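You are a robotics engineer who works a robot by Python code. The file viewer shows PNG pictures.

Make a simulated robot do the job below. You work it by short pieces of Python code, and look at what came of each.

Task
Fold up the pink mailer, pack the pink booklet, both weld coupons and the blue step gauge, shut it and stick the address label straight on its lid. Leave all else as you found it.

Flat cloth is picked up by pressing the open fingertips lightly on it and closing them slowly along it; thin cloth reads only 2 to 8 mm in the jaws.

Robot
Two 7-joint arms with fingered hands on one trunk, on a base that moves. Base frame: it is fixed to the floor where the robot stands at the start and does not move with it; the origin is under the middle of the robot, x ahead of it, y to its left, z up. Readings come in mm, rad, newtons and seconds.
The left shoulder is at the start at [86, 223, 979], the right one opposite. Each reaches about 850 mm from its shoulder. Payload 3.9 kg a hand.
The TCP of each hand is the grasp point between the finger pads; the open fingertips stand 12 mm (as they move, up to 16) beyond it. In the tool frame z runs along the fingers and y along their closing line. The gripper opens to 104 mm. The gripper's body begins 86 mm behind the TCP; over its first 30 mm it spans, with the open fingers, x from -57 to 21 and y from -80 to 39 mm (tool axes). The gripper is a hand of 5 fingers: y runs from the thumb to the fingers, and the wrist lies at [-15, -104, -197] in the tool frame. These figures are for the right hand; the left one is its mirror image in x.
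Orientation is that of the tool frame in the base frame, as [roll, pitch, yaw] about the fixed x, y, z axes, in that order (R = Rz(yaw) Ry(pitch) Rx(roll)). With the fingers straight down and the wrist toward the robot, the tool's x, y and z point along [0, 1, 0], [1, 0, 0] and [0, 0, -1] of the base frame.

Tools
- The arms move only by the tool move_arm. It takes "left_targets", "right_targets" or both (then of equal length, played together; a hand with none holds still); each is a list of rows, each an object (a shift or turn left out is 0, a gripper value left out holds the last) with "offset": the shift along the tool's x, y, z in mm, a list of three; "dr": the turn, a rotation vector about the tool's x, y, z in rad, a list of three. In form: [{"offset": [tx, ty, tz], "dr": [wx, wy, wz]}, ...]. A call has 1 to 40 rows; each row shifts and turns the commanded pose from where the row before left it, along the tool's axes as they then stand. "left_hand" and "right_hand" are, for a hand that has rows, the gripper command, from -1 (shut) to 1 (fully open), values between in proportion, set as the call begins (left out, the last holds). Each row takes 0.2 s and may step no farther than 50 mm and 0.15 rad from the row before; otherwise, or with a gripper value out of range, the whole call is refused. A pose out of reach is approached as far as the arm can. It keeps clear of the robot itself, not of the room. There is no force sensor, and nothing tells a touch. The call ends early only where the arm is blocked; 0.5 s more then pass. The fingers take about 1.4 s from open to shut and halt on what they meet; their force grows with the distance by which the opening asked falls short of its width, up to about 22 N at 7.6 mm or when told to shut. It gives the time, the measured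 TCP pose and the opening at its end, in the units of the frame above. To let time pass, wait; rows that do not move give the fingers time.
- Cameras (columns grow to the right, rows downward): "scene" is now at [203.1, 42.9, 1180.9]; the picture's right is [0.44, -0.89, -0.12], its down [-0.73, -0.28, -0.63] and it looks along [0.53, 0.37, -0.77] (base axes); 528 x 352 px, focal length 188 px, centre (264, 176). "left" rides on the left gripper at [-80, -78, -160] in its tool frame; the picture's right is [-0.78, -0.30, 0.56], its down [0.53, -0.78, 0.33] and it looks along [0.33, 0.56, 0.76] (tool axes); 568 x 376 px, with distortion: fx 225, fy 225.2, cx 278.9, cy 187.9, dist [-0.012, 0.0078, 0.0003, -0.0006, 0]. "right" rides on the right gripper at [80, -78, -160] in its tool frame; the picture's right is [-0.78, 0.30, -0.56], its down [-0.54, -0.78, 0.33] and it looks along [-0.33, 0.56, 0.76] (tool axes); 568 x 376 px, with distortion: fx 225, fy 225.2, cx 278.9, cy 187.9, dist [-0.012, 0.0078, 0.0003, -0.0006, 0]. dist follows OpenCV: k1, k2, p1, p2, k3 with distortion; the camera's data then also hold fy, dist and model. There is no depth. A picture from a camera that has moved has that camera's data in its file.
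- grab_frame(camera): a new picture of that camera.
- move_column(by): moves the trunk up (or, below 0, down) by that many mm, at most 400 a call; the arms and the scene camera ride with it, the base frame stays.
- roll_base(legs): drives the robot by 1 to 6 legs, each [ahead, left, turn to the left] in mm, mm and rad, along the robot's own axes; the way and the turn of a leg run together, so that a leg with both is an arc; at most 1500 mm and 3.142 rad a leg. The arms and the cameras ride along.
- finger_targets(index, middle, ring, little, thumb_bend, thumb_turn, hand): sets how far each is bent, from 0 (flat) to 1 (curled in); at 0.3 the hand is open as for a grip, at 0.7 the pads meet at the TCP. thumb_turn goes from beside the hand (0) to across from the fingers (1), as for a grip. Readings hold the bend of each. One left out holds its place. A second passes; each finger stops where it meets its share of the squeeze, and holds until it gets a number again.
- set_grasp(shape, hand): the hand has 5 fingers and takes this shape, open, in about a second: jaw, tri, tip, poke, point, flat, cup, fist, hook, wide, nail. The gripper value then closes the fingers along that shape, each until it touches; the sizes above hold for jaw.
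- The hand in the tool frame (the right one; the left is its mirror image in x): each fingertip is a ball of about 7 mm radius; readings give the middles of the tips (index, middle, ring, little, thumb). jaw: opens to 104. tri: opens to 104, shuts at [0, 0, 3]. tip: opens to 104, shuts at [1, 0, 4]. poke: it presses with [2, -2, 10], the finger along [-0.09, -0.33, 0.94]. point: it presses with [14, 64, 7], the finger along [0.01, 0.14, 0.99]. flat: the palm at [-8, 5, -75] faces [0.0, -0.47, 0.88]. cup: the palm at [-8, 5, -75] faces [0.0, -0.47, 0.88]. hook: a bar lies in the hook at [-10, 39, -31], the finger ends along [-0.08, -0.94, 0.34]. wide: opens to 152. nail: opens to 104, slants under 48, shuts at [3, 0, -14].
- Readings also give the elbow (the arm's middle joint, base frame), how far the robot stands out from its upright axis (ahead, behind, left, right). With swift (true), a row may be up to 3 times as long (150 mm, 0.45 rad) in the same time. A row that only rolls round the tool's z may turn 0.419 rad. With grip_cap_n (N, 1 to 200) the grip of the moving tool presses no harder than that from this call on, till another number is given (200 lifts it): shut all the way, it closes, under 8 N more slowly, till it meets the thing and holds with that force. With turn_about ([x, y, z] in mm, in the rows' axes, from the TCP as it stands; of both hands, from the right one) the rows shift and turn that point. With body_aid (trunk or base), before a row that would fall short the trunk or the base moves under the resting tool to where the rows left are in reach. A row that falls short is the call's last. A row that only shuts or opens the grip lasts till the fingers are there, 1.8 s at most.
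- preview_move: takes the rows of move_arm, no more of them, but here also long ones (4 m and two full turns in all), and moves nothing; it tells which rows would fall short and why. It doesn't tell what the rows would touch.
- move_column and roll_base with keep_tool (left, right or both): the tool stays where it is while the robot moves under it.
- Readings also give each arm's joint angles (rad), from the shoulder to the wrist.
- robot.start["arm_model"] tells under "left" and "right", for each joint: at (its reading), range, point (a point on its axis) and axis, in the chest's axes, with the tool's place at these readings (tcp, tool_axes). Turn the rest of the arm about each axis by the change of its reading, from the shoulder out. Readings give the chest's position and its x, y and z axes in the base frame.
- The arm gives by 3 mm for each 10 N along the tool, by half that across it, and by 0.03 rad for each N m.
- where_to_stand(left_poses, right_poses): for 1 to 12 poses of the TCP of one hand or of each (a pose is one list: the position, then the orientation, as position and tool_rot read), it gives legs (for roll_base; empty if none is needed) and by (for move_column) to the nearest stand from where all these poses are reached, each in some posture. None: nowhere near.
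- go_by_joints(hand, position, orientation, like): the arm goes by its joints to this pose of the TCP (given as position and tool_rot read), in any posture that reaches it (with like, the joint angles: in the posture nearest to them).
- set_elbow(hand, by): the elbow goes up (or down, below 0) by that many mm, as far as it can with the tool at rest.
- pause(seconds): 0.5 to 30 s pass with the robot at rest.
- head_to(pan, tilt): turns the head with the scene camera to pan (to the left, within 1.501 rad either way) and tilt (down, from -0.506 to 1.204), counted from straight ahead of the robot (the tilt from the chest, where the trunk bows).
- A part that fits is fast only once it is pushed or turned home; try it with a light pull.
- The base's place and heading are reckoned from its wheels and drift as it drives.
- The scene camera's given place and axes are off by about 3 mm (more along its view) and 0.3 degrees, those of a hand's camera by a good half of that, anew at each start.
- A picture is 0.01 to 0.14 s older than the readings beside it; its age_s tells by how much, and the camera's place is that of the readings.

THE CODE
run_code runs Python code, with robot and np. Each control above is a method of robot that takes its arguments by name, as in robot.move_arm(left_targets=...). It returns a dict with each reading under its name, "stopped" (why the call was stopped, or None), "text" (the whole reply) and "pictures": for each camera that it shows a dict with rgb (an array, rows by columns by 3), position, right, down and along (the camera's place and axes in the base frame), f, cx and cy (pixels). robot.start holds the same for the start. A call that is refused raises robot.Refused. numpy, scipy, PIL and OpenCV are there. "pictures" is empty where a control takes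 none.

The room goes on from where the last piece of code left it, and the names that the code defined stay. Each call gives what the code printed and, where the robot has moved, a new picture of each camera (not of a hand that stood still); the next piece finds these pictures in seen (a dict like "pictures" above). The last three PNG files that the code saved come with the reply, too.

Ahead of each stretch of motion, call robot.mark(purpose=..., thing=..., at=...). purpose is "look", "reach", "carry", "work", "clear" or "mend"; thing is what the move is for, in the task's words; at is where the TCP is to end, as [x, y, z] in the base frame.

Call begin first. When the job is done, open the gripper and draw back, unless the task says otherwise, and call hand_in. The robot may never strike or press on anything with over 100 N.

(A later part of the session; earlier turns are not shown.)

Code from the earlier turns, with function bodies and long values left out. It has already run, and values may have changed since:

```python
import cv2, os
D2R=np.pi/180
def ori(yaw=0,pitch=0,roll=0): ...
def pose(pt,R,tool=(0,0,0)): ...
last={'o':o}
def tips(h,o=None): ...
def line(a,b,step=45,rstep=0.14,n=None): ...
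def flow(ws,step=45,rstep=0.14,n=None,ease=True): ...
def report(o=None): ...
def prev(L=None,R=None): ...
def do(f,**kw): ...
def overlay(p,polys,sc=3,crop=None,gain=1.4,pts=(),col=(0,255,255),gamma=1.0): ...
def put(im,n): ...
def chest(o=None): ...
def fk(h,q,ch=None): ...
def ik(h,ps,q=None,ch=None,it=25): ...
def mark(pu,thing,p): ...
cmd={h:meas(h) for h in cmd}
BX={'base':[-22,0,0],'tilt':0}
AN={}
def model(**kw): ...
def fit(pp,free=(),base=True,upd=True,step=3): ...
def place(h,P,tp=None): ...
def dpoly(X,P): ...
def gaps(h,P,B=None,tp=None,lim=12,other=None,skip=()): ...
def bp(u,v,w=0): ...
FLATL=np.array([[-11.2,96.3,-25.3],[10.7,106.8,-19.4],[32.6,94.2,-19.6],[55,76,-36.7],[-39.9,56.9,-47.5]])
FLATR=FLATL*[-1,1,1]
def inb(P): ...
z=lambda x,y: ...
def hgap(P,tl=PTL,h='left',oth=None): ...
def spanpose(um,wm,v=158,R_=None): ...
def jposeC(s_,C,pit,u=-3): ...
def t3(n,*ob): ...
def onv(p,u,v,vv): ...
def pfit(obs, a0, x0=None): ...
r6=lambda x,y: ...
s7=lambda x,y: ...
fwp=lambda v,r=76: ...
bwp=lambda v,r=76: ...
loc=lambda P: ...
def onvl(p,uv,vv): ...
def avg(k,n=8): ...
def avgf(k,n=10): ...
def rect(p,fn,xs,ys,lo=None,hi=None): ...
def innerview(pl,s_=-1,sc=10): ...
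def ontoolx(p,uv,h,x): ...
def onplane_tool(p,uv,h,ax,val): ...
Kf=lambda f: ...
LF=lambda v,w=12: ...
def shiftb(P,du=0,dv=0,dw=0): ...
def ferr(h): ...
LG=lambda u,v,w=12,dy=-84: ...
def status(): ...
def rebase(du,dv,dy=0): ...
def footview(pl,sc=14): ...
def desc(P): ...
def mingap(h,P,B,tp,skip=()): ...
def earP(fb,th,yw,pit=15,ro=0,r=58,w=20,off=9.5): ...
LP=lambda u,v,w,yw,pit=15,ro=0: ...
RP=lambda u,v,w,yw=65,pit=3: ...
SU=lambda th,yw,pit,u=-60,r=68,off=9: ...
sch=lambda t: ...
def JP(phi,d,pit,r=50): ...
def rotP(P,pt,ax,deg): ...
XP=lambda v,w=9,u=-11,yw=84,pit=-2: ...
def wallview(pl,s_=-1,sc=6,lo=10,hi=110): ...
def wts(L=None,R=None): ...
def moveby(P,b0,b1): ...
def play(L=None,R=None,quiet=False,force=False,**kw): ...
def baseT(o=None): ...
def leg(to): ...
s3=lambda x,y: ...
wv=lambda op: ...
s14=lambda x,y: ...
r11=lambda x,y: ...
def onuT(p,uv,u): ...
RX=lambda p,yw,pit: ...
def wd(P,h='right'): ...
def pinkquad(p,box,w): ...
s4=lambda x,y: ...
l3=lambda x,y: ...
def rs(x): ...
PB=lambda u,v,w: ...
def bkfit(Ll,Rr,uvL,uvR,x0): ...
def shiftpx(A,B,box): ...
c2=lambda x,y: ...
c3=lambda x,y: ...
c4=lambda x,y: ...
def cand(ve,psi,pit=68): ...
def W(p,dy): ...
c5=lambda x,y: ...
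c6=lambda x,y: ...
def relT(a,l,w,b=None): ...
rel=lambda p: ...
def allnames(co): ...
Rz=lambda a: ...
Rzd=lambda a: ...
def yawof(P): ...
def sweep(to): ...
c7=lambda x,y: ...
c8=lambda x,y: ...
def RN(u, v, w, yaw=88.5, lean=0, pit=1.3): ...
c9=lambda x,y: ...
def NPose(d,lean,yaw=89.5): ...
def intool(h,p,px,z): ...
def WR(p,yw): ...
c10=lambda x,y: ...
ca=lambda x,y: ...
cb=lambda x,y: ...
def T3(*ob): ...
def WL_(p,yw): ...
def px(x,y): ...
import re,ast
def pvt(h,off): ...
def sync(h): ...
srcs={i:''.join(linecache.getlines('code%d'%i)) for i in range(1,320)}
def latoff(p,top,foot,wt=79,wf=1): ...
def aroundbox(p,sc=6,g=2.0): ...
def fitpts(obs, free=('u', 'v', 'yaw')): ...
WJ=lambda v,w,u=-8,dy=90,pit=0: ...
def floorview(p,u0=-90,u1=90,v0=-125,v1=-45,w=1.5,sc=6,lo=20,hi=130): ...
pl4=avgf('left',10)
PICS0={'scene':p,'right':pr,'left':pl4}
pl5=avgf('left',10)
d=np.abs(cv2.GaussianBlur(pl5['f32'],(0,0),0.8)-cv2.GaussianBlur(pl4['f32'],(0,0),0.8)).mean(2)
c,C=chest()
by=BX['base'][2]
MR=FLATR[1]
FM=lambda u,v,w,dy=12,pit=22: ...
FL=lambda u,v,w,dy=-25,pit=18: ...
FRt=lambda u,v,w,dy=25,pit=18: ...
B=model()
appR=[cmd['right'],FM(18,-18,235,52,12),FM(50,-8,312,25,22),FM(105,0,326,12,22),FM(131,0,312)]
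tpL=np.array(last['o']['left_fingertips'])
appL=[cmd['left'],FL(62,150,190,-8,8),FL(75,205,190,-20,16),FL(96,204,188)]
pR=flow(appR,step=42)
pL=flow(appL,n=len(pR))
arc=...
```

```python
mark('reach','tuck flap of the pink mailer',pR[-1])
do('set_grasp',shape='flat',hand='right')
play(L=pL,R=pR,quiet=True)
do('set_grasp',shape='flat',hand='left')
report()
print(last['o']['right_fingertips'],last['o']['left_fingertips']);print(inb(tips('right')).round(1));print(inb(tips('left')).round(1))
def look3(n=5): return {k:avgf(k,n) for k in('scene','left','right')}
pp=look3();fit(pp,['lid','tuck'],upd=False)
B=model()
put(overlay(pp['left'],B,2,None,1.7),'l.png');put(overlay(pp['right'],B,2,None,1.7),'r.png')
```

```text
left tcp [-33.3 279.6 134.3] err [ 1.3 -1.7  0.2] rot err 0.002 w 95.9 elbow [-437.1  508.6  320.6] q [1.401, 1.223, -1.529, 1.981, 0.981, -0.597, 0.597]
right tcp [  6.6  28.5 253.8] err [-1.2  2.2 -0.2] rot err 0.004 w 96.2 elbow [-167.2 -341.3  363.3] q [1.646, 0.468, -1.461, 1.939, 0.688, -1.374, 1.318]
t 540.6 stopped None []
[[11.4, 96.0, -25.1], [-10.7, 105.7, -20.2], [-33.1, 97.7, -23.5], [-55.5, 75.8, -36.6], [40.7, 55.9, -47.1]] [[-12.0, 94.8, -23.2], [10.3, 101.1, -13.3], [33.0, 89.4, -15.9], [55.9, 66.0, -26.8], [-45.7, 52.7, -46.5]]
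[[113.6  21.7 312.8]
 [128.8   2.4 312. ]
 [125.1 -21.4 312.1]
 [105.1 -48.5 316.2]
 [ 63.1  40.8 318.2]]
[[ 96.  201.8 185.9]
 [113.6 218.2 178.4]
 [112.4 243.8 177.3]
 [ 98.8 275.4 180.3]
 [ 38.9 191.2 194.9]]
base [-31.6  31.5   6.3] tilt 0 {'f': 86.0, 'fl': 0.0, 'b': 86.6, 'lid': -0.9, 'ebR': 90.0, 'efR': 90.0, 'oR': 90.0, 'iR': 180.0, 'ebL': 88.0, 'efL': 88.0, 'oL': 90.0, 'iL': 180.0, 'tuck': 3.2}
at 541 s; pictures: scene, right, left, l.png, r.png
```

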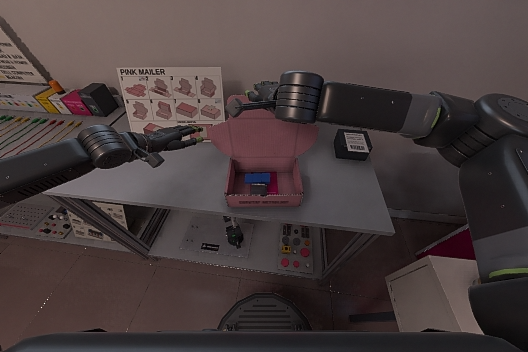

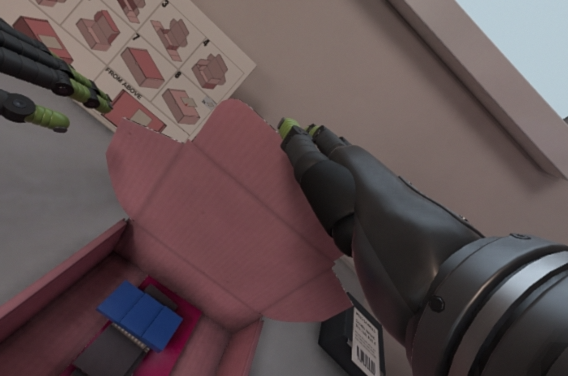

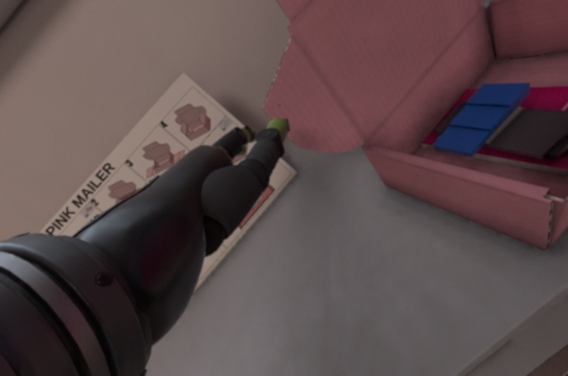

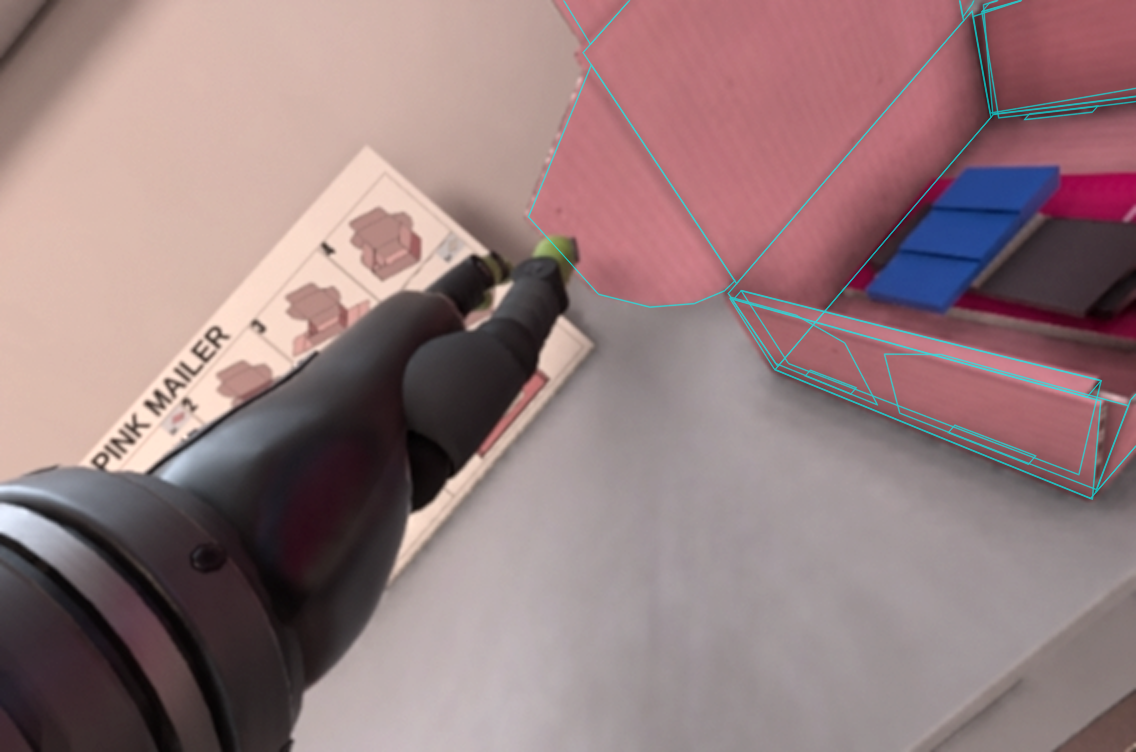

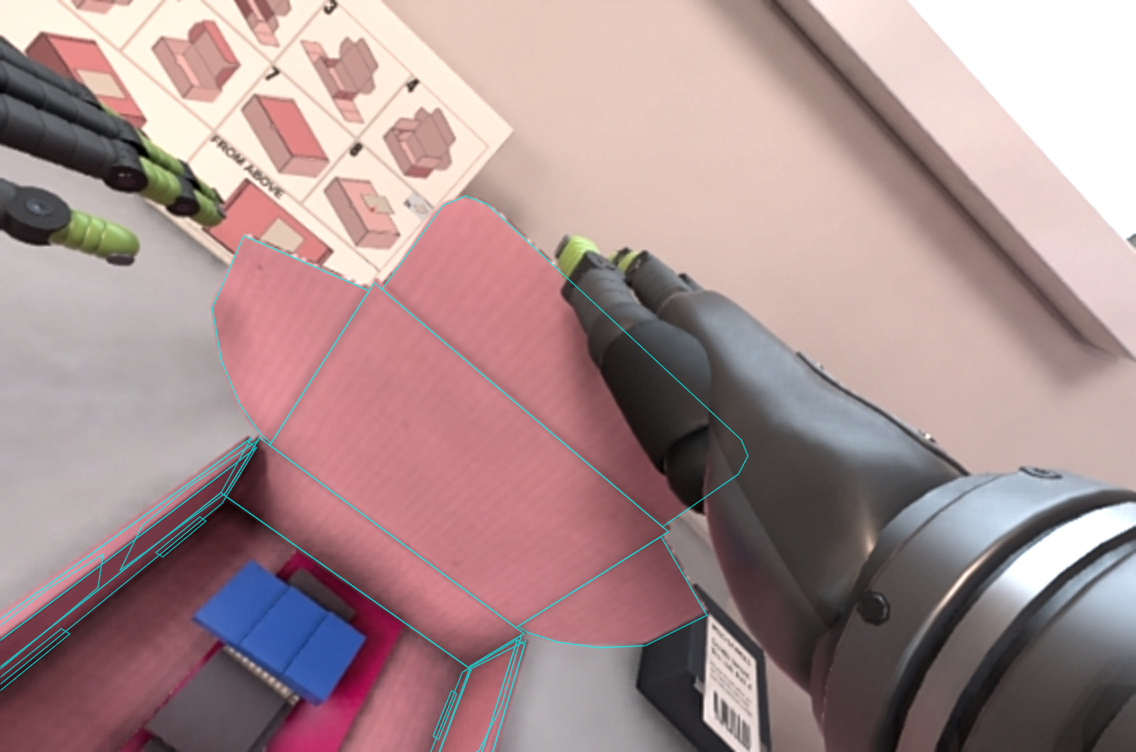

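```python
BX['base']=[-31.6,31.2,6.3];AN['lid']=-0.5
arc1=[FM(131,0,305),FM(129,0,300.5),FM(116,0,298.5),FM(101,0,296),FM(90,0,291,12,24),FM(80,0,285,12,26)]
mark('work','tuck flap of the pink mailer',FM(42,0,216,12,32))
play(R=arc1,quiet=True)
print(inb(tips('right')).round(1),ferr('right'))
pp=look3();AN['tuck']=25;fit(pp,['lid','tuck'],base=False)
B=model()
put(overlay(pp['left'],B,2,None,1.7),'l.png');put(overlay(pp['right'],B,2,None,1.7),'r.png')
```

```text
[[ 62.2  19.5 301. ]
 [ 76.8  -1.5 298.5]
 [ 72.7 -23.  299.1]
 [ 52.7 -50.4 299.9]
 [ 10.4  37.8 297. ]] ('shift', array([-0.2, -0.1,  8.6]), 'M', array([ 0.1, -1. ,  0. ]))
base [-31.6  31.2   6.3] tilt 0 {'f': 86.0, 'fl': 0.0, 'b': 86.6, 'lid': 9.7, 'ebR': 90.0, 'efR': 90.0, 'oR': 90.0, 'iR': 180.0, 'ebL': 88.0, 'efL': 88.0, 'oL': 90.0, 'iL': 180.0, 'tuck': 13.9}
at 542 s; pictures: scene, right, left, l.png, r.png
```

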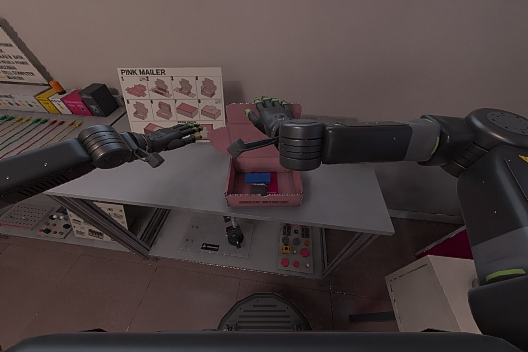

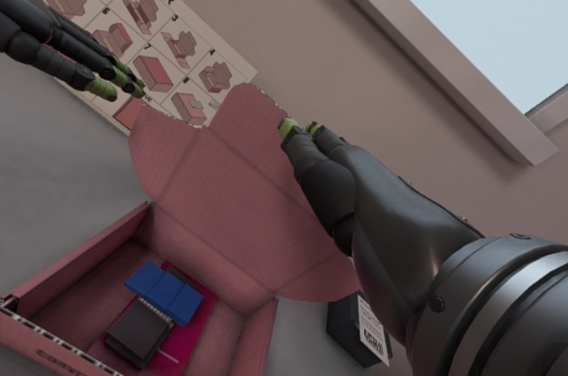

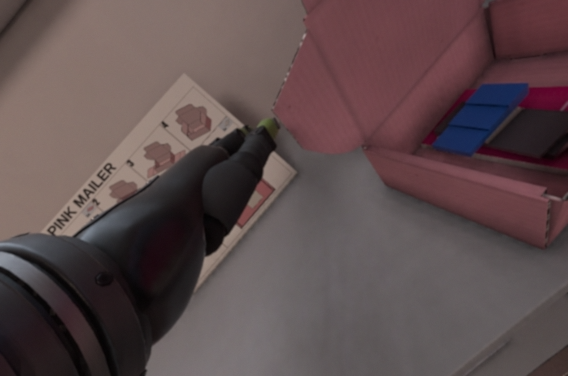

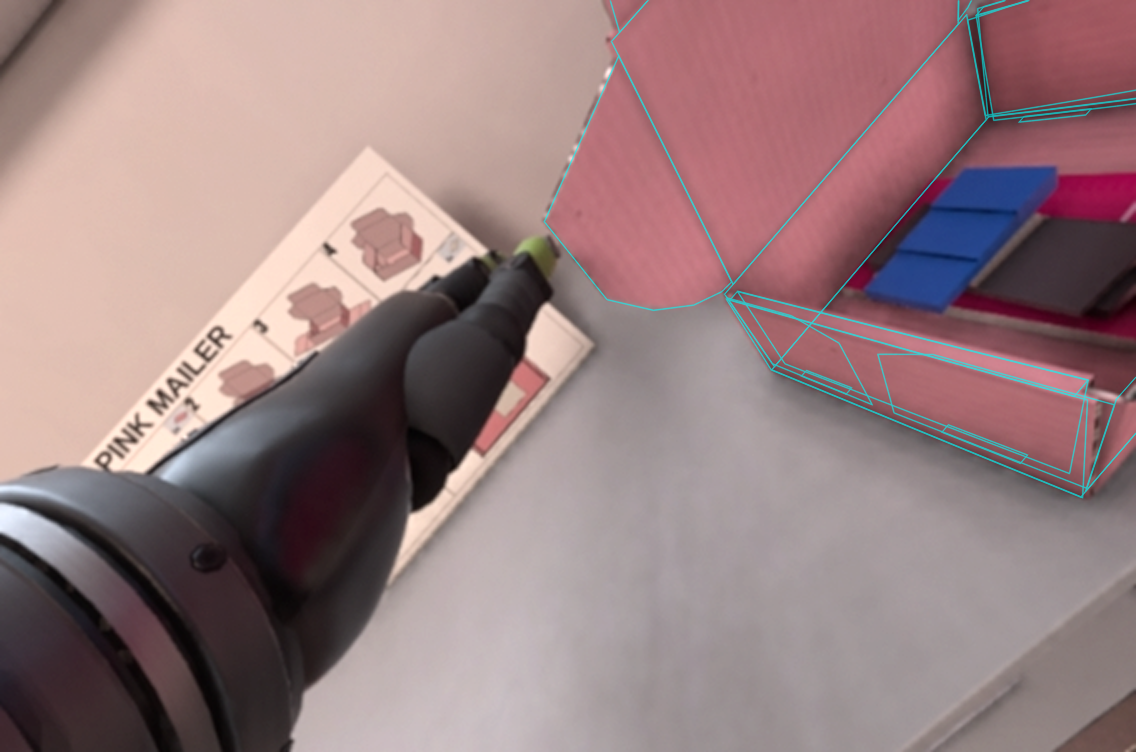

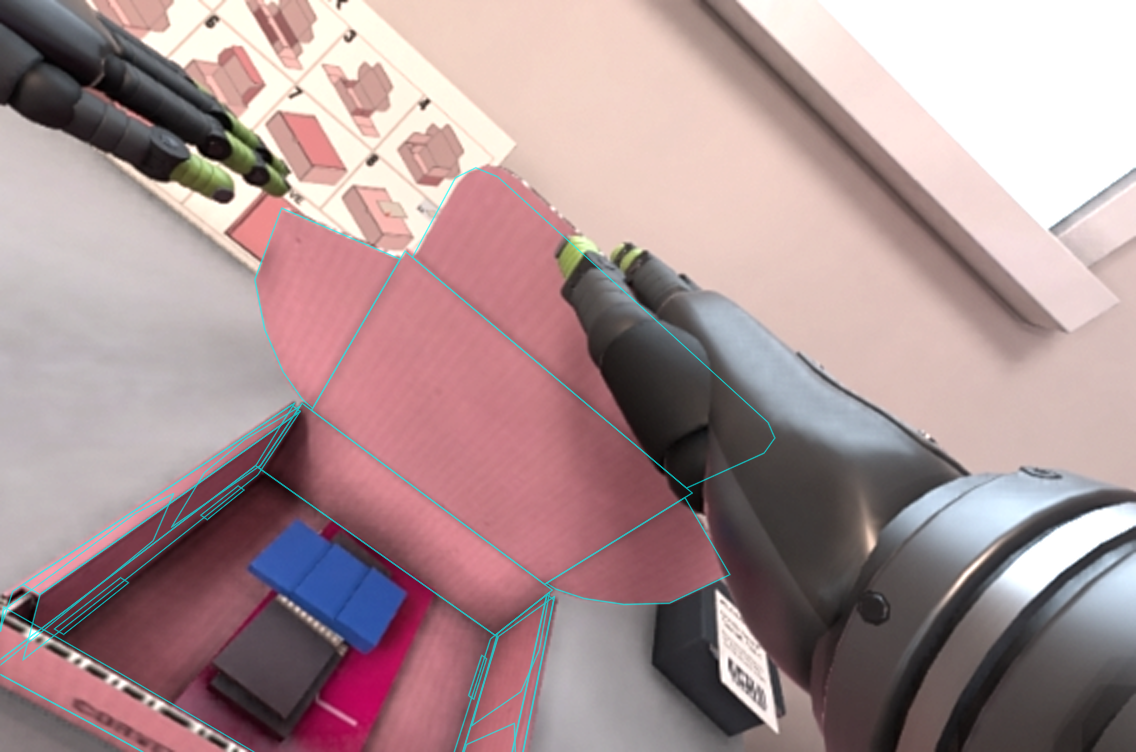

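```python
arc2=[FM(74,0,277,12,28),FM(65,0,267,12,30),FM(55,0,255,12,32),FM(47,0,241,12,32),FM(44,0,228,12,32),FM(43,0,218,12,32)]
play(R=arc2,quiet=True)
print(inb(tips('right')).round(1),ferr('right'))
pp=look3();AN['tuck']=98;AN['lid']=4;fit(pp,['lid','tuck'],base=False)
B=model()
put(overlay(pp['left'],B,2,None,1.7),'l.png');put(overlay(pp['right'],B,2,None,1.7),'r.png')
```

```text
[[ 24.   18.4 216.5]
 [ 40.9  -1.8 221.3]
 [ 36.2 -23.9 218.7]
 [ 15.1 -52.2 214.6]
 [-25.7  37.4 217.9]] ('shift', array([-1.1, -0.5,  3.1]), 'M', array([ 0.1, -0.2, -0.1]))
base [-31.6  31.2   6.3] tilt 0 {'f': 86.0, 'fl': 0.0, 'b': 86.6, 'lid': 1.2, 'ebR': 90.0, 'efR': 90.0, 'oR': 90.0, 'iR': 180.0, 'ebL': 88.0, 'efL': 88.0, 'oL': 90.0, 'iL': 180.0, 'tuck': 116.7}
at 544 s; pictures: scene, right, l.png, r.png
```

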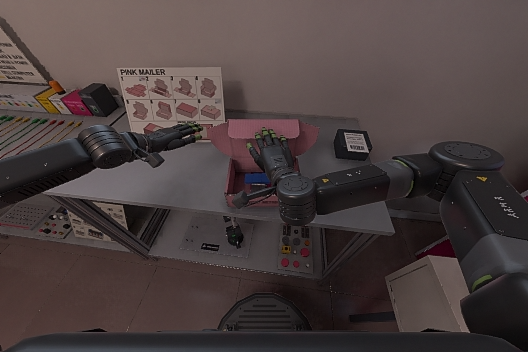

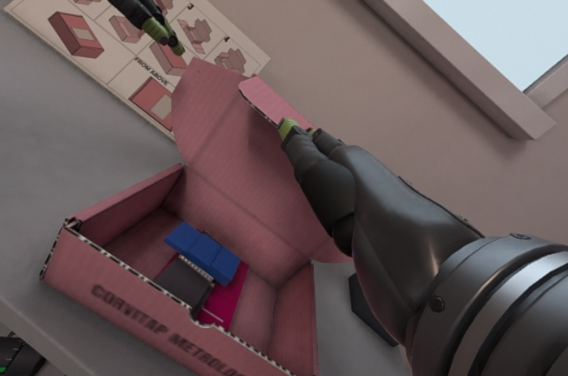

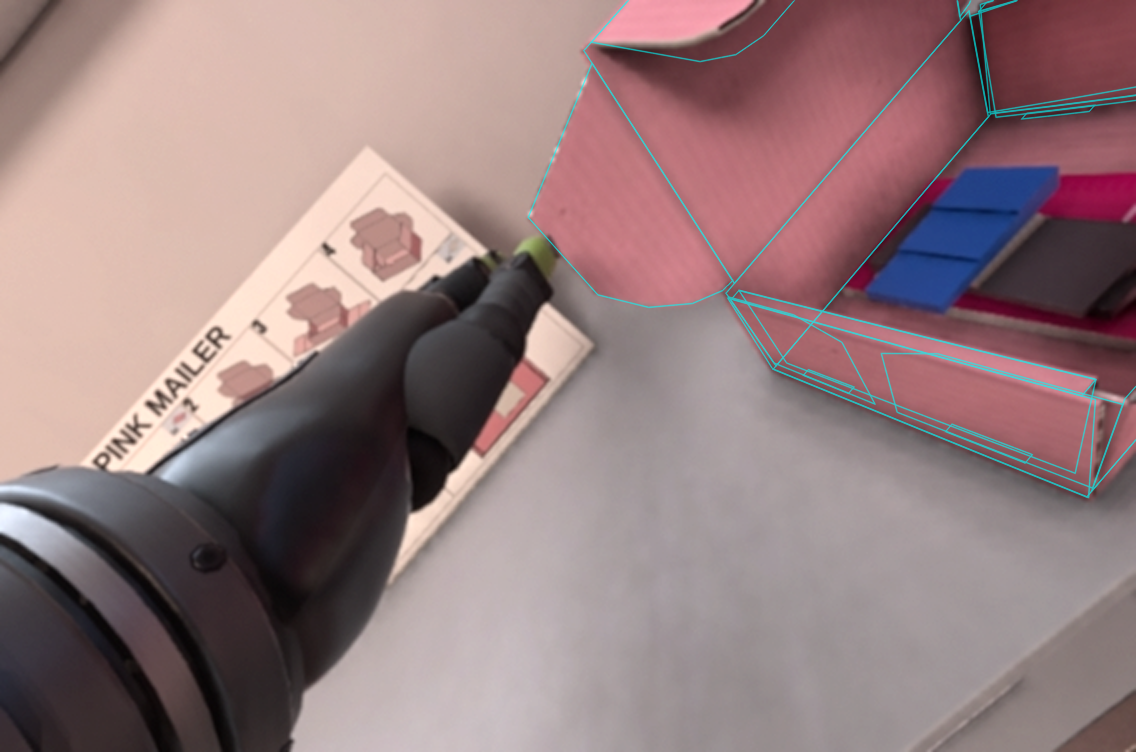

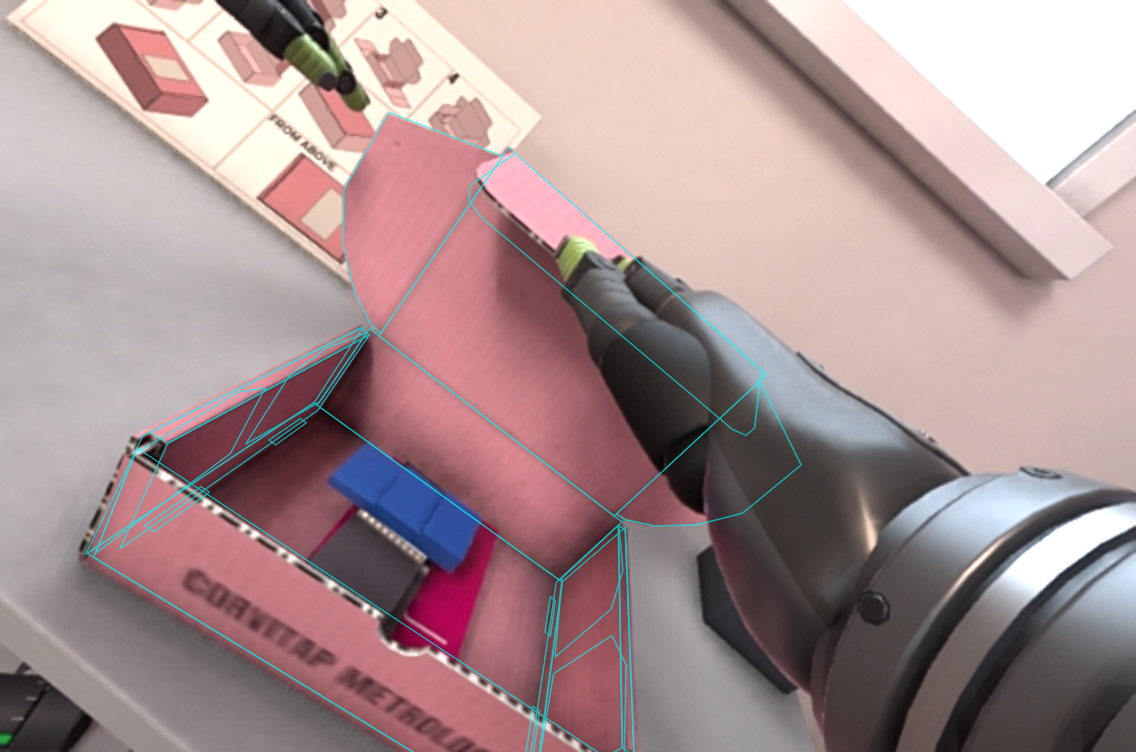

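```python
TR_=np.array(last['o']['right_fingertips']);TL_=np.array(last['o']['left_fingertips']);print(TR_,TL_)
AN['lid']=-0.5;AN['tuck']=67
B=model()
relR=[cmd['right'],FM(43,0,250,12,32),FM(32,-35,280,14,30),FM(30,-135,268,20,26),FRt(62,-205,222,25,20),FRt(104,-196,188,28,18)]
pR=flow(relR,step=40)
for a in pR: print(inb(a[0]+a[1]@FLATR[0]).round(0),mingap('right',a,B,FLATR),wd(a))
def wingtip(phi,lam,psi,h=112,ov=20,r=9.5,press=0):
    # index tip centre (u, |v|, w) with the wing at phi, lid lam from upright, finger yaw psi
    f=phi*D2R;s=psi*D2R
    if phi<90-psi:
        a=68*np.sin(f)-ov*np.cos(s)-r*np.sin(s);b=68*np.cos(f)-ov*np.sin(s)+r*np.cos(s)
    else:
        a=(68-ov)*np.sin(f)-8.5*np.cos(f);b=(68-ov)*np.cos(f)+8.5*np.sin(f)
    l=lam*D2R
    return 82-h*np.sin(l)-a*np.cos(l),109+b-press,76+h*np.cos(l)-a*np.sin(l)
SEQ=[(0,-3.9,28,1),(2,2,28,2),(6,8,28,4),(16,8,28,5),(30,5,27,4),(45,1,25,3),(62,-3,25,3),(80,-4,25,3),(99,-3,27,3),(99,10,29,3),(99,25,32,3),(99,40,35,3),(99,55,38,3)]
allR=[];allL=[]
for phi,lam,psi,pr_ in SEQ:
    u,v,w=wingtip(phi,lam,psi,press=0);Bq=model(wL=phi,wR=phi,lid=lam+3.4)
    a=FRt(u,-v,w,psi,18);b=FL(u,v,w,-psi,18);allR.append(a);allL.append(b)
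    X,r,N=place('right',a,FLATR);d=dpoly(X,Bq['wR'])-r
    print(phi,lam,np.round((u,v,w)),'wing',[(n,round(d[N==n].min())) for n in('i2','i3','m3','t2')],gaps('right',a,Bq,FLATR,22,skip=('wR',)),wd(a),hgap(a,FLATR,'right',place('left',b,FLATL))[0])
print([q.round(1).tolist() for q,e,_ in ik('right',pR+allR)][-13::4])
o=prev([cmd['left']]*len(pR)+allL,pR+allR)
```

```text
[[ 11.9  93.  -22. ]
 [-11.4 106.  -19.5]
 [-32.   97.  -22.2]
 [-55.4  72.4 -33. ]
 [ 40.7  55.9 -47.1]] [[-12.4  95.7 -25. ]
 [  9.8 106.4 -18.9]
 [ 32.6  98.3 -24. ]
 [ 54.9  72.8 -32.7]
 [-40.1  56.6 -46.6]]
[ 27.  19. 238.] (5, 'tuck-m3') 309
[ 23.  11. 265.] (-5, 'tuck-r3') 297
[ 15. -17. 280.] (7, 'tuck-r3') 274
[ 13. -45. 278.] (5, 'tuck-r3') 262
[ 11. -77. 275.] (9, 'tuck-m3') 254
[  11. -108.  270.] (20, 'tuck-i3') 254
[  14. -137.  264.] (38, 'tuck-i3') 262
[  26. -169.  252.] (62, 'tuck-i3') 285
[  44. -196.  237.] (51, 'wR-m3') 316
[  65. -205.  220.] (37, 'wR-i3') 346
[  90. -202.  200.] (18, 'wR-i3') 378
[ 104. -196.  188.] (17, 'wR-i3') 395
0 -3.9 [112. 176. 186.] wing [('i2', 1), ('i3', 2), ('m3', 25), ('t2', 24)] [] 397 328
2 2 [ 98. 176. 189.] wing [('i2', 2), ('i3', 3), ('m3', 25), ('t2', 23)] [] 384 328
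6 8 [ 81. 176. 189.] wing [('i2', 3), ('i3', 4), ('m3', 26), ('t2', 22)] [] 368 327
16 8 [ 70. 173. 187.] wing [('i2', 3), ('i3', 4), ('m3', 26), ('t2', 23)] [] 356 323
30 5 [ 60. 167. 187.] wing [('i2', 2), ('i3', 3), ('m3', 26), ('t2', 23)] [] 343 309
45 1 [ 54. 157. 188.] wing [('i2', 2), ('i3', 2), ('m3', 25), ('t2', 23)] [] 329 285
62 -3 [ 50. 141. 190.] wing [('i2', 1), ('i3', 2), ('m3', 24), ('t2', 24)] [] 322 253
80 -4 [ 44. 126. 191.] wing [('i2', 5), ('i3', 1), ('m3', 20), ('t2', 24)] [] 315 222
99 -3 [ 39. 110. 190.] wing [('i2', 12), ('i3', 2), ('m3', 12), ('t2', 28)] [] 314 194
99 10 [ 15. 110. 178.] wing [('i2', 12), ('i3', 2), ('m3', 12), ('t2', 27)] [] 297 198
99 25 [-10. 110. 157.] wing [('i2', 12), ('i3', 2), ('m3', 11), ('t2', 27)] [] 288 203
99 40 [-27. 110. 130.] wing [('i2', 12), ('i3', 2), ('m3', 10), ('t2', 30)] [] 289 206
99 55 [-38. 110. 100.] wing [('i2', 12), ('i3', 1), ('m3', 10), ('t2', 33)] ['tuck-t2 19', 'efR-i3 19', 'oR-m3 15', 'sR-m3 15', 'iR-m3 16'] 302 206
[[1.3, 1.1, -1.4, 1.9, 1.0, -0.6, 0.5], [1.2, 1.2, -1.3, 2.1, 0.9, -0.7, 0.7], [1.1, 1.1, -1.2, 2.2, 0.7, -0.9, 0.9], [0.8, 1.2, -1.3, 2.3, 0.5, -0.6, 0.8]]
every row is in reach
left fingertips at the last pose, as now bent (base frame): [[375.0, 241.0, 982.0], [390.0, 260.0, 980.0], [385.0, 285.0, 983.0], [363.0, 311.0, 984.0], [326.0, 222.0, 992.0]]
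right fingertips at the last pose, as now bent (base frame): [[474.0, 45.0, 979.0], [500.0, 47.0, 981.0], [515.0, 30.0, 981.0], [525.0, -4.0, 985.0], [430.0, 18.0, 992.0]]
at 544 s; pictures: scene
```

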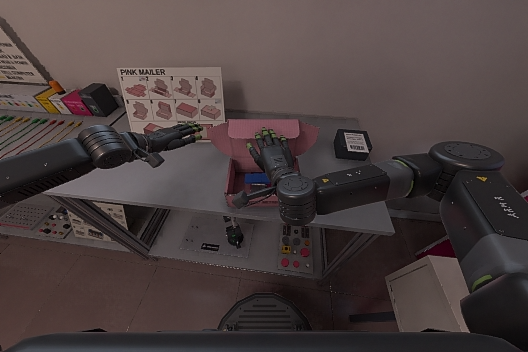

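```python
relR=[cmd['right'],FM(42,0,255,12,32),FM(34,-25,288,14,30),FM(32,-135,278,20,26),FRt(62,-203,226,26,20),FRt(108,-188,187,28,18)]
pR=flow(relR,step=40)
pL=[cmd['left']]*(len(pR)-3)+line(cmd['left'],FL(108,188,187,-28,18),n=3)
mark('reach','wings of the pink mailer lid',pR[-1])
play(L=pL,R=pR,quiet=True)
print(inb(tips('right')).round(1),ferr('right'));print(inb(tips('left')).round(1),ferr('left'))
pp=look3(8);fit(pp,['lid','tuck','wL','wR'])
B=model()
put(overlay(pp['left'],B,2,None,1.7),'l.png');put(overlay(pp['right'],B,2,None,1.7),'r.png');put(overlay(pp['scene'],B,6,(180,85,350,220),1.7),'s.png')
```

```text
[[ 107.  -188.6  185.5]
 [ 128.3 -204.5  183.9]
 [ 130.2 -226.9  185.5]
 [ 118.1 -257.3  189.7]
 [  54.2 -184.9  194.9]] ('shift', array([-0.2, -2. , -0.1]), 'M', array([-0.1,  0.1,  0.1]))
[[108.2 187.3 187.8]
 [129.2 201.3 185.3]
 [131.7 225.8 187.7]
 [117.7 257.6 187. ]
 [ 56.5 183.3 196.2]] ('shift', array([1.1, 0. , 1.3]), 'M', array([ 0. , -0. ,  0.1]))
base [-32.2  31.4   6.8] tilt 0 {'f': 86.0, 'fl': 0.0, 'b': 86.6, 'lid': 0.3, 'ebR': 90.0, 'efR': 90.0, 'oR': 90.0, 'iR': 180.0, 'ebL': 88.0, 'efL': 88.0, 'oL': 90.0, 'iL': 180.0, 'tuck': 68.4, 'wL': 1.6, 'wR': 0.3}
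at 548 s; pictures: scene, right, left, l.png, r.png, s.png
```

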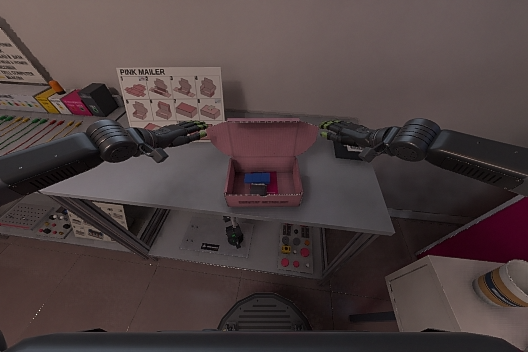

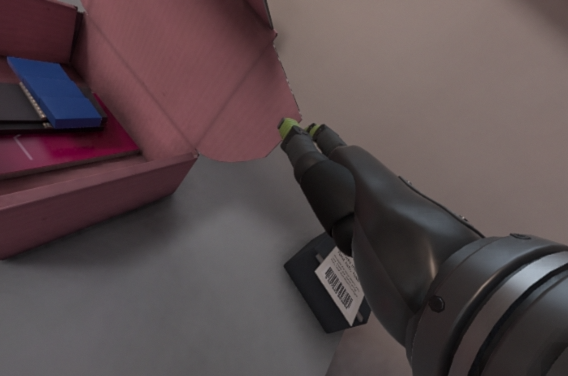

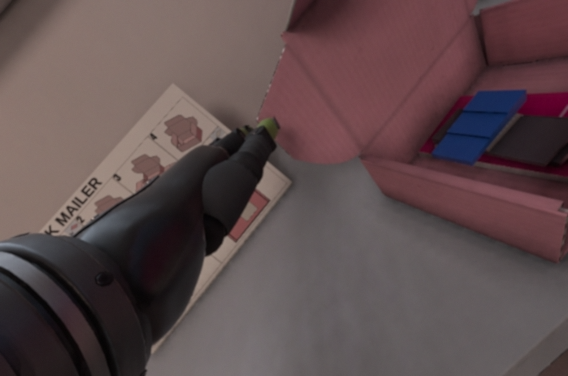

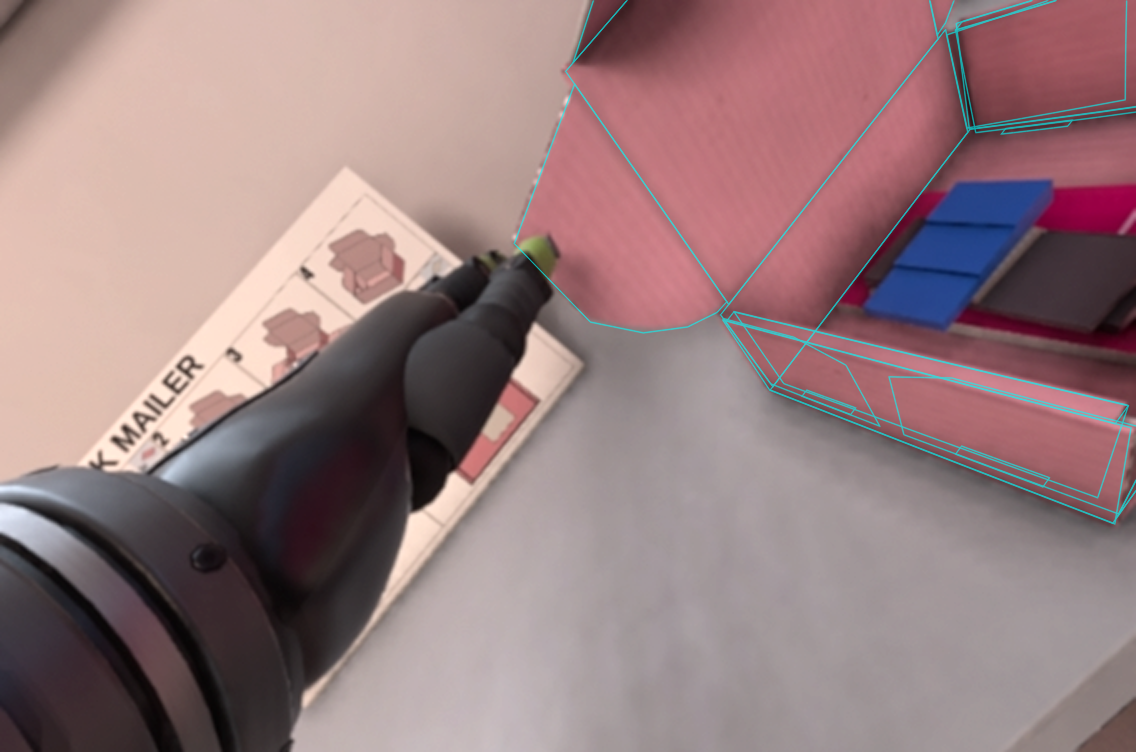

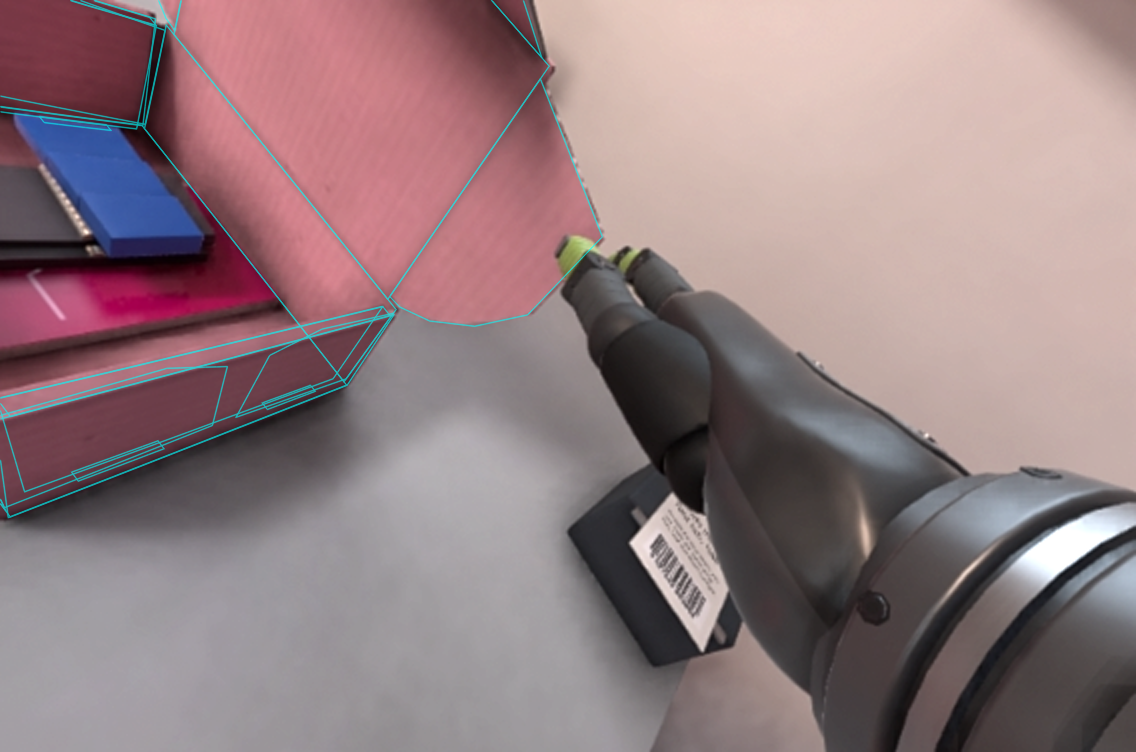

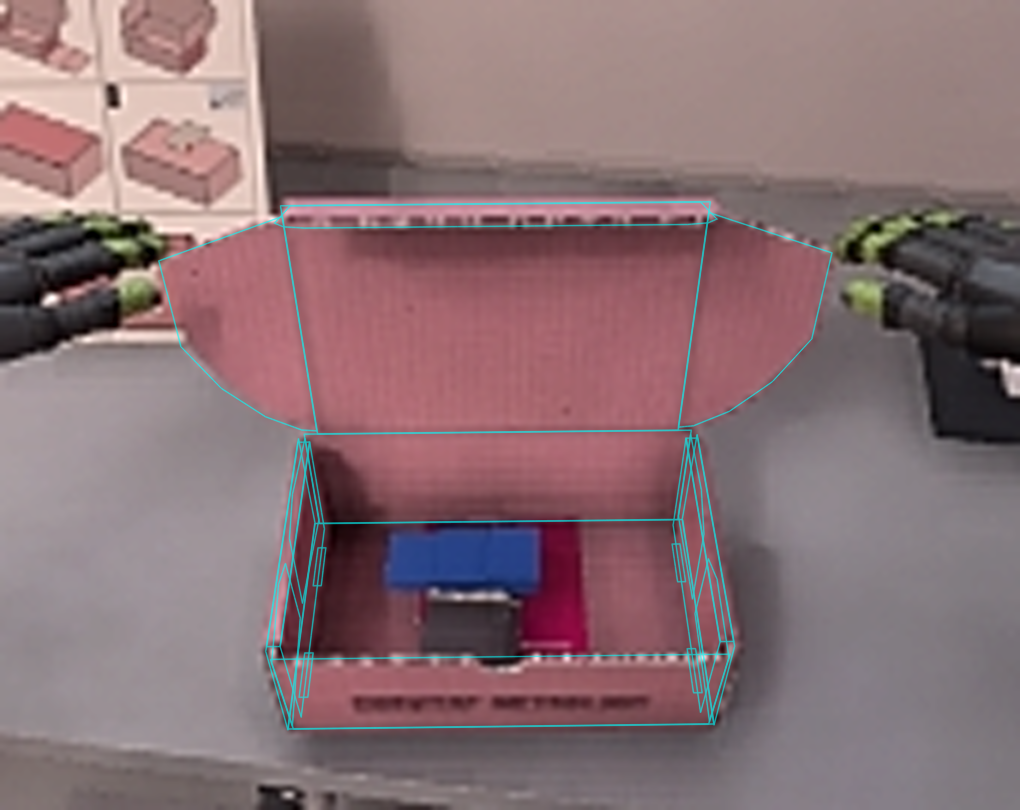

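```python
BX['base']=[-32.0,31.3,6.6];by=BX['base'][2]
def wingrows(seq,h=104,dR=(0,1.3,0),dL=(0,0,0)):
    L=[];R=[]
    for phi,lam,psi,pr_ in seq:
        u,v,w=wingtip(phi,lam,psi,h=h,press=pr_)
        R.append(shiftb(FRt(u,-v,w,psi,18),*dR));L.append(shiftb(FL(u,v,w,-psi,18),*dL))
    return L,R
L,R=wingrows([(0,-3.1,28,-4),(0,-2,28,0.5),(2,3,28,2),(6,8,28,4),(15,8,28,5),(25,7,28,5),(36,4,27,4),(47,1,25,3)])
mark('work','wings of the pink mailer lid',wingrows([(99,-3,27,3)])[1][0])
play(L=L,R=R,quiet=True)
print(inb(tips('right')[0]).round(1),ferr('right'));print(inb(tips('left')[0]).round(1),ferr('left'))
pp=look3(5);AN.update(wL=45,wR=45,lid=5);fit(pp,['lid','wL','wR'])
B=model()
def show3(pp,B=None,raw=False):
    B={} if raw else (B or model())
    put(overlay(pp['left'],B,2,None,1.7),'l.png');put(overlay(pp['right'],B,2,None,1.7),'r.png');put(overlay(pp['scene'],B,6,(180,85,350,235),1.7),'s.png')
show3(pp)
```

```text
[  52.  -150.9  181.8] ('shift', array([ 0.8, -2.1,  2.5]), 'M', array([ 0.3,  0.1, -0.2]))
[ 50.3 151.9 180.5] ('shift', array([-1.2,  0.8,  0.8]), 'M', array([-0.2, -0.1,  0.2]))
base [-33.1  30.8   6.6] tilt 0 {'f': 86.0, 'fl': 0.0, 'b': 86.6, 'lid': 2.4, 'ebR': 90.0, 'efR': 90.0, 'oR': 90.0, 'iR': 180.0, 'ebL': 88.0, 'efL': 88.0, 'oL': 90.0, 'iL': 180.0, 'tuck': 68.4, 'wL': 51.6, 'wR': 51.7}
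at 550 s; pictures: scene, right, left, l.png, r.png, s.png
```

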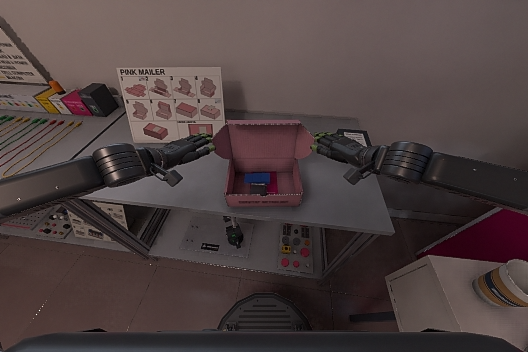

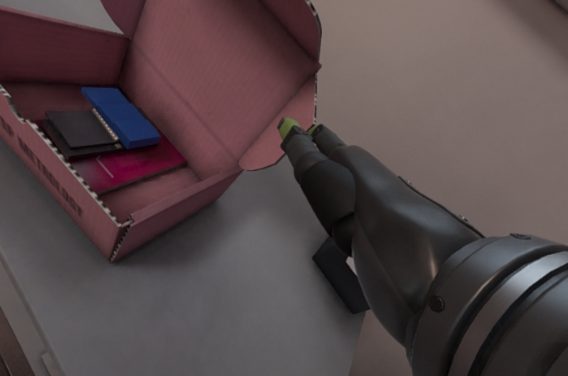

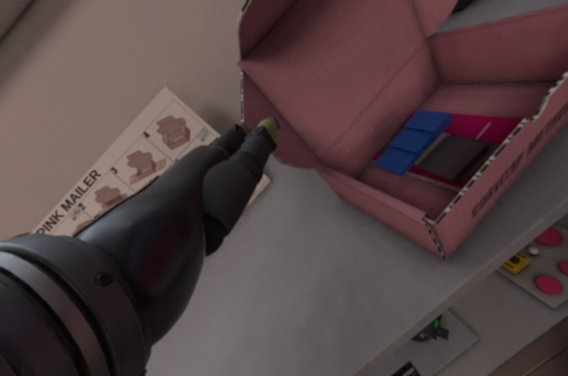

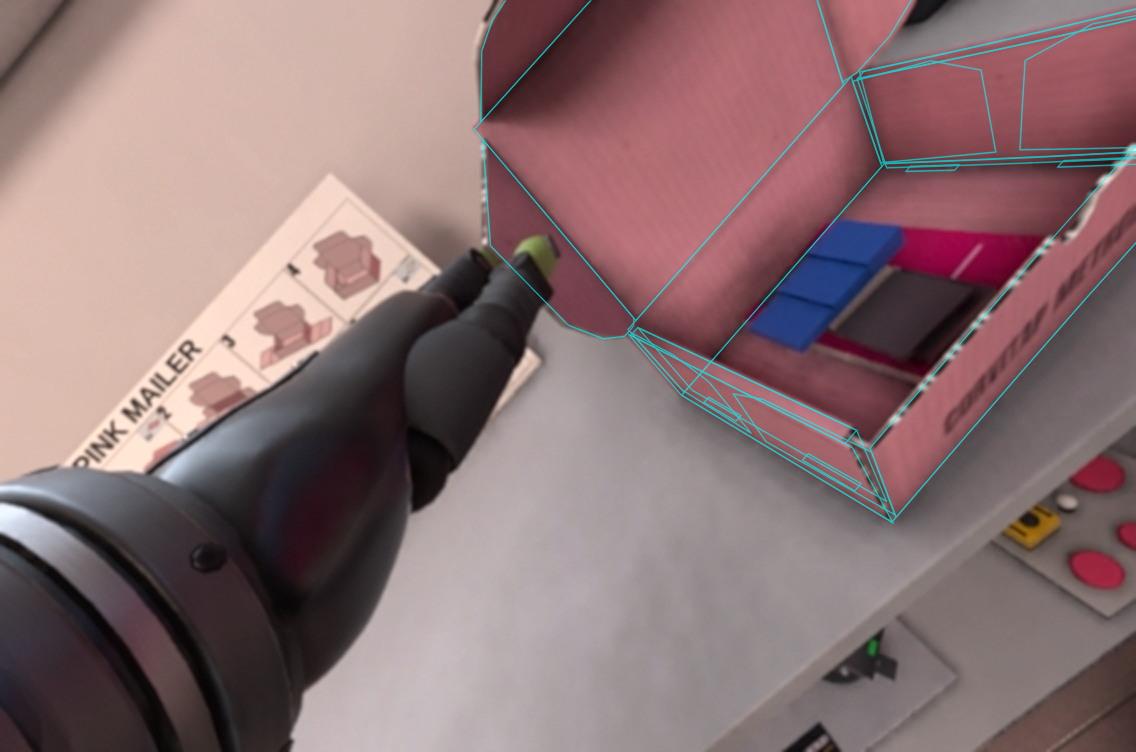

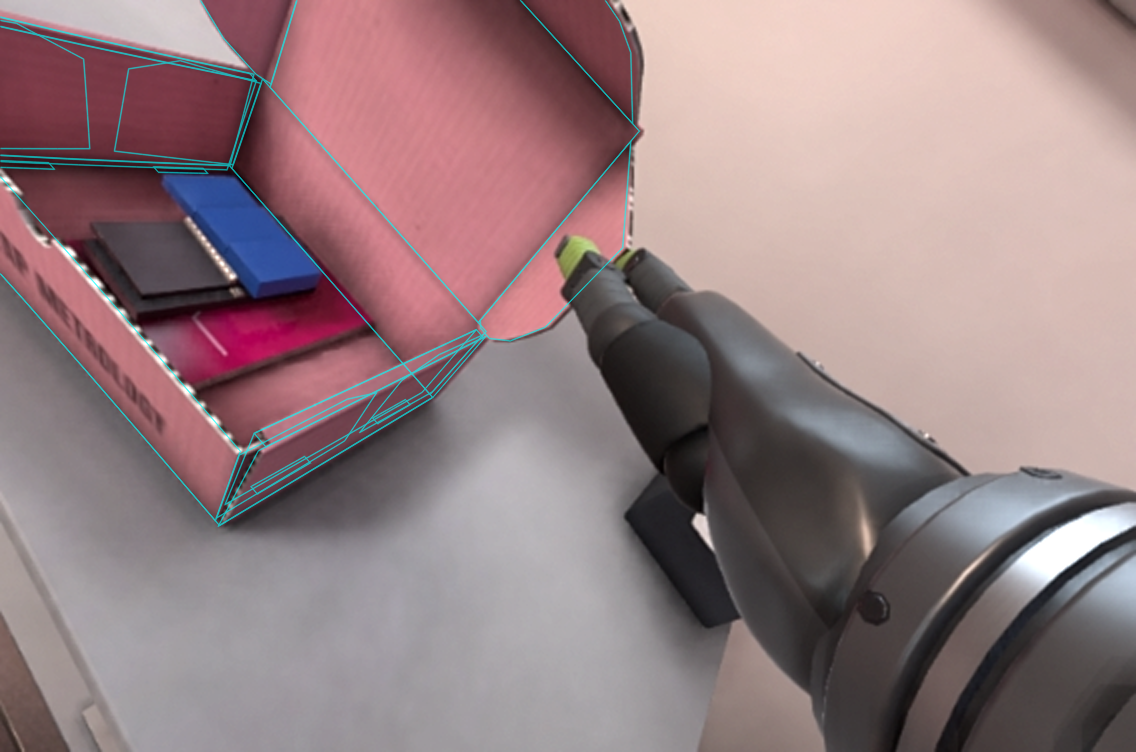

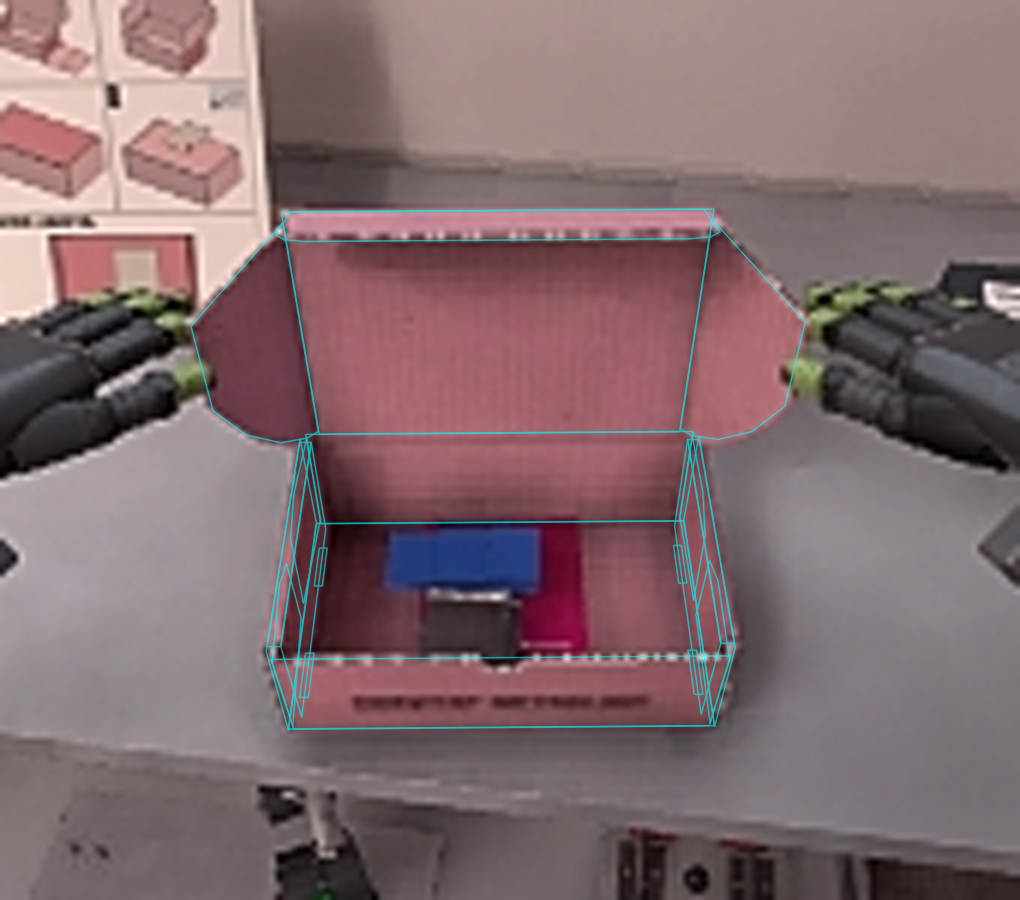

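```python
BX['base']=[-32.6,31.0,6.6]
L,R=wingrows([(62,-3,25,1),(74,-4,25,1),(86,-4,26,1),(94,-3.5,27,1),(98,-3,27,1)],dR=(0,0.6,0),dL=(0,0,0))
play(L=L,R=R,quiet=True)
print(inb(tips('right')[0]).round(1),ferr('right'));print(inb(tips('left')[0]).round(1),ferr('left'))
pp=look3(5);AN.update(wL=98,wR=98,lid=0.5);fit(pp,['lid','wL','wR'],base=False)
show3(pp)
```

```text
[  39.9 -112.5  183.1] ('shift', array([ 0.4, -2.6,  0.9]), 'M', array([ 0.2,  0.1, -0.3]))
[ 40.4 112.3 181.5] ('shift', array([ 0.7,  1.1, -0.1]), 'M', array([-0.2,  0.1,  0.3]))
base [-32.6  31.    6.6] tilt 0 {'f': 86.0, 'fl': 0.0, 'b': 86.6, 'lid': 5.3, 'ebR': 90.0, 'efR': 90.0, 'oR': 90.0, 'iR': 180.0, 'ebL': 88.0, 'efL': 88.0, 'oL': 90.0, 'iL': 180.0, 'tuck': 68.4, 'wL': 101.5, 'wR': 100.7}
at 552 s; pictures: scene, right, left, l.png, r.png, s.png
```

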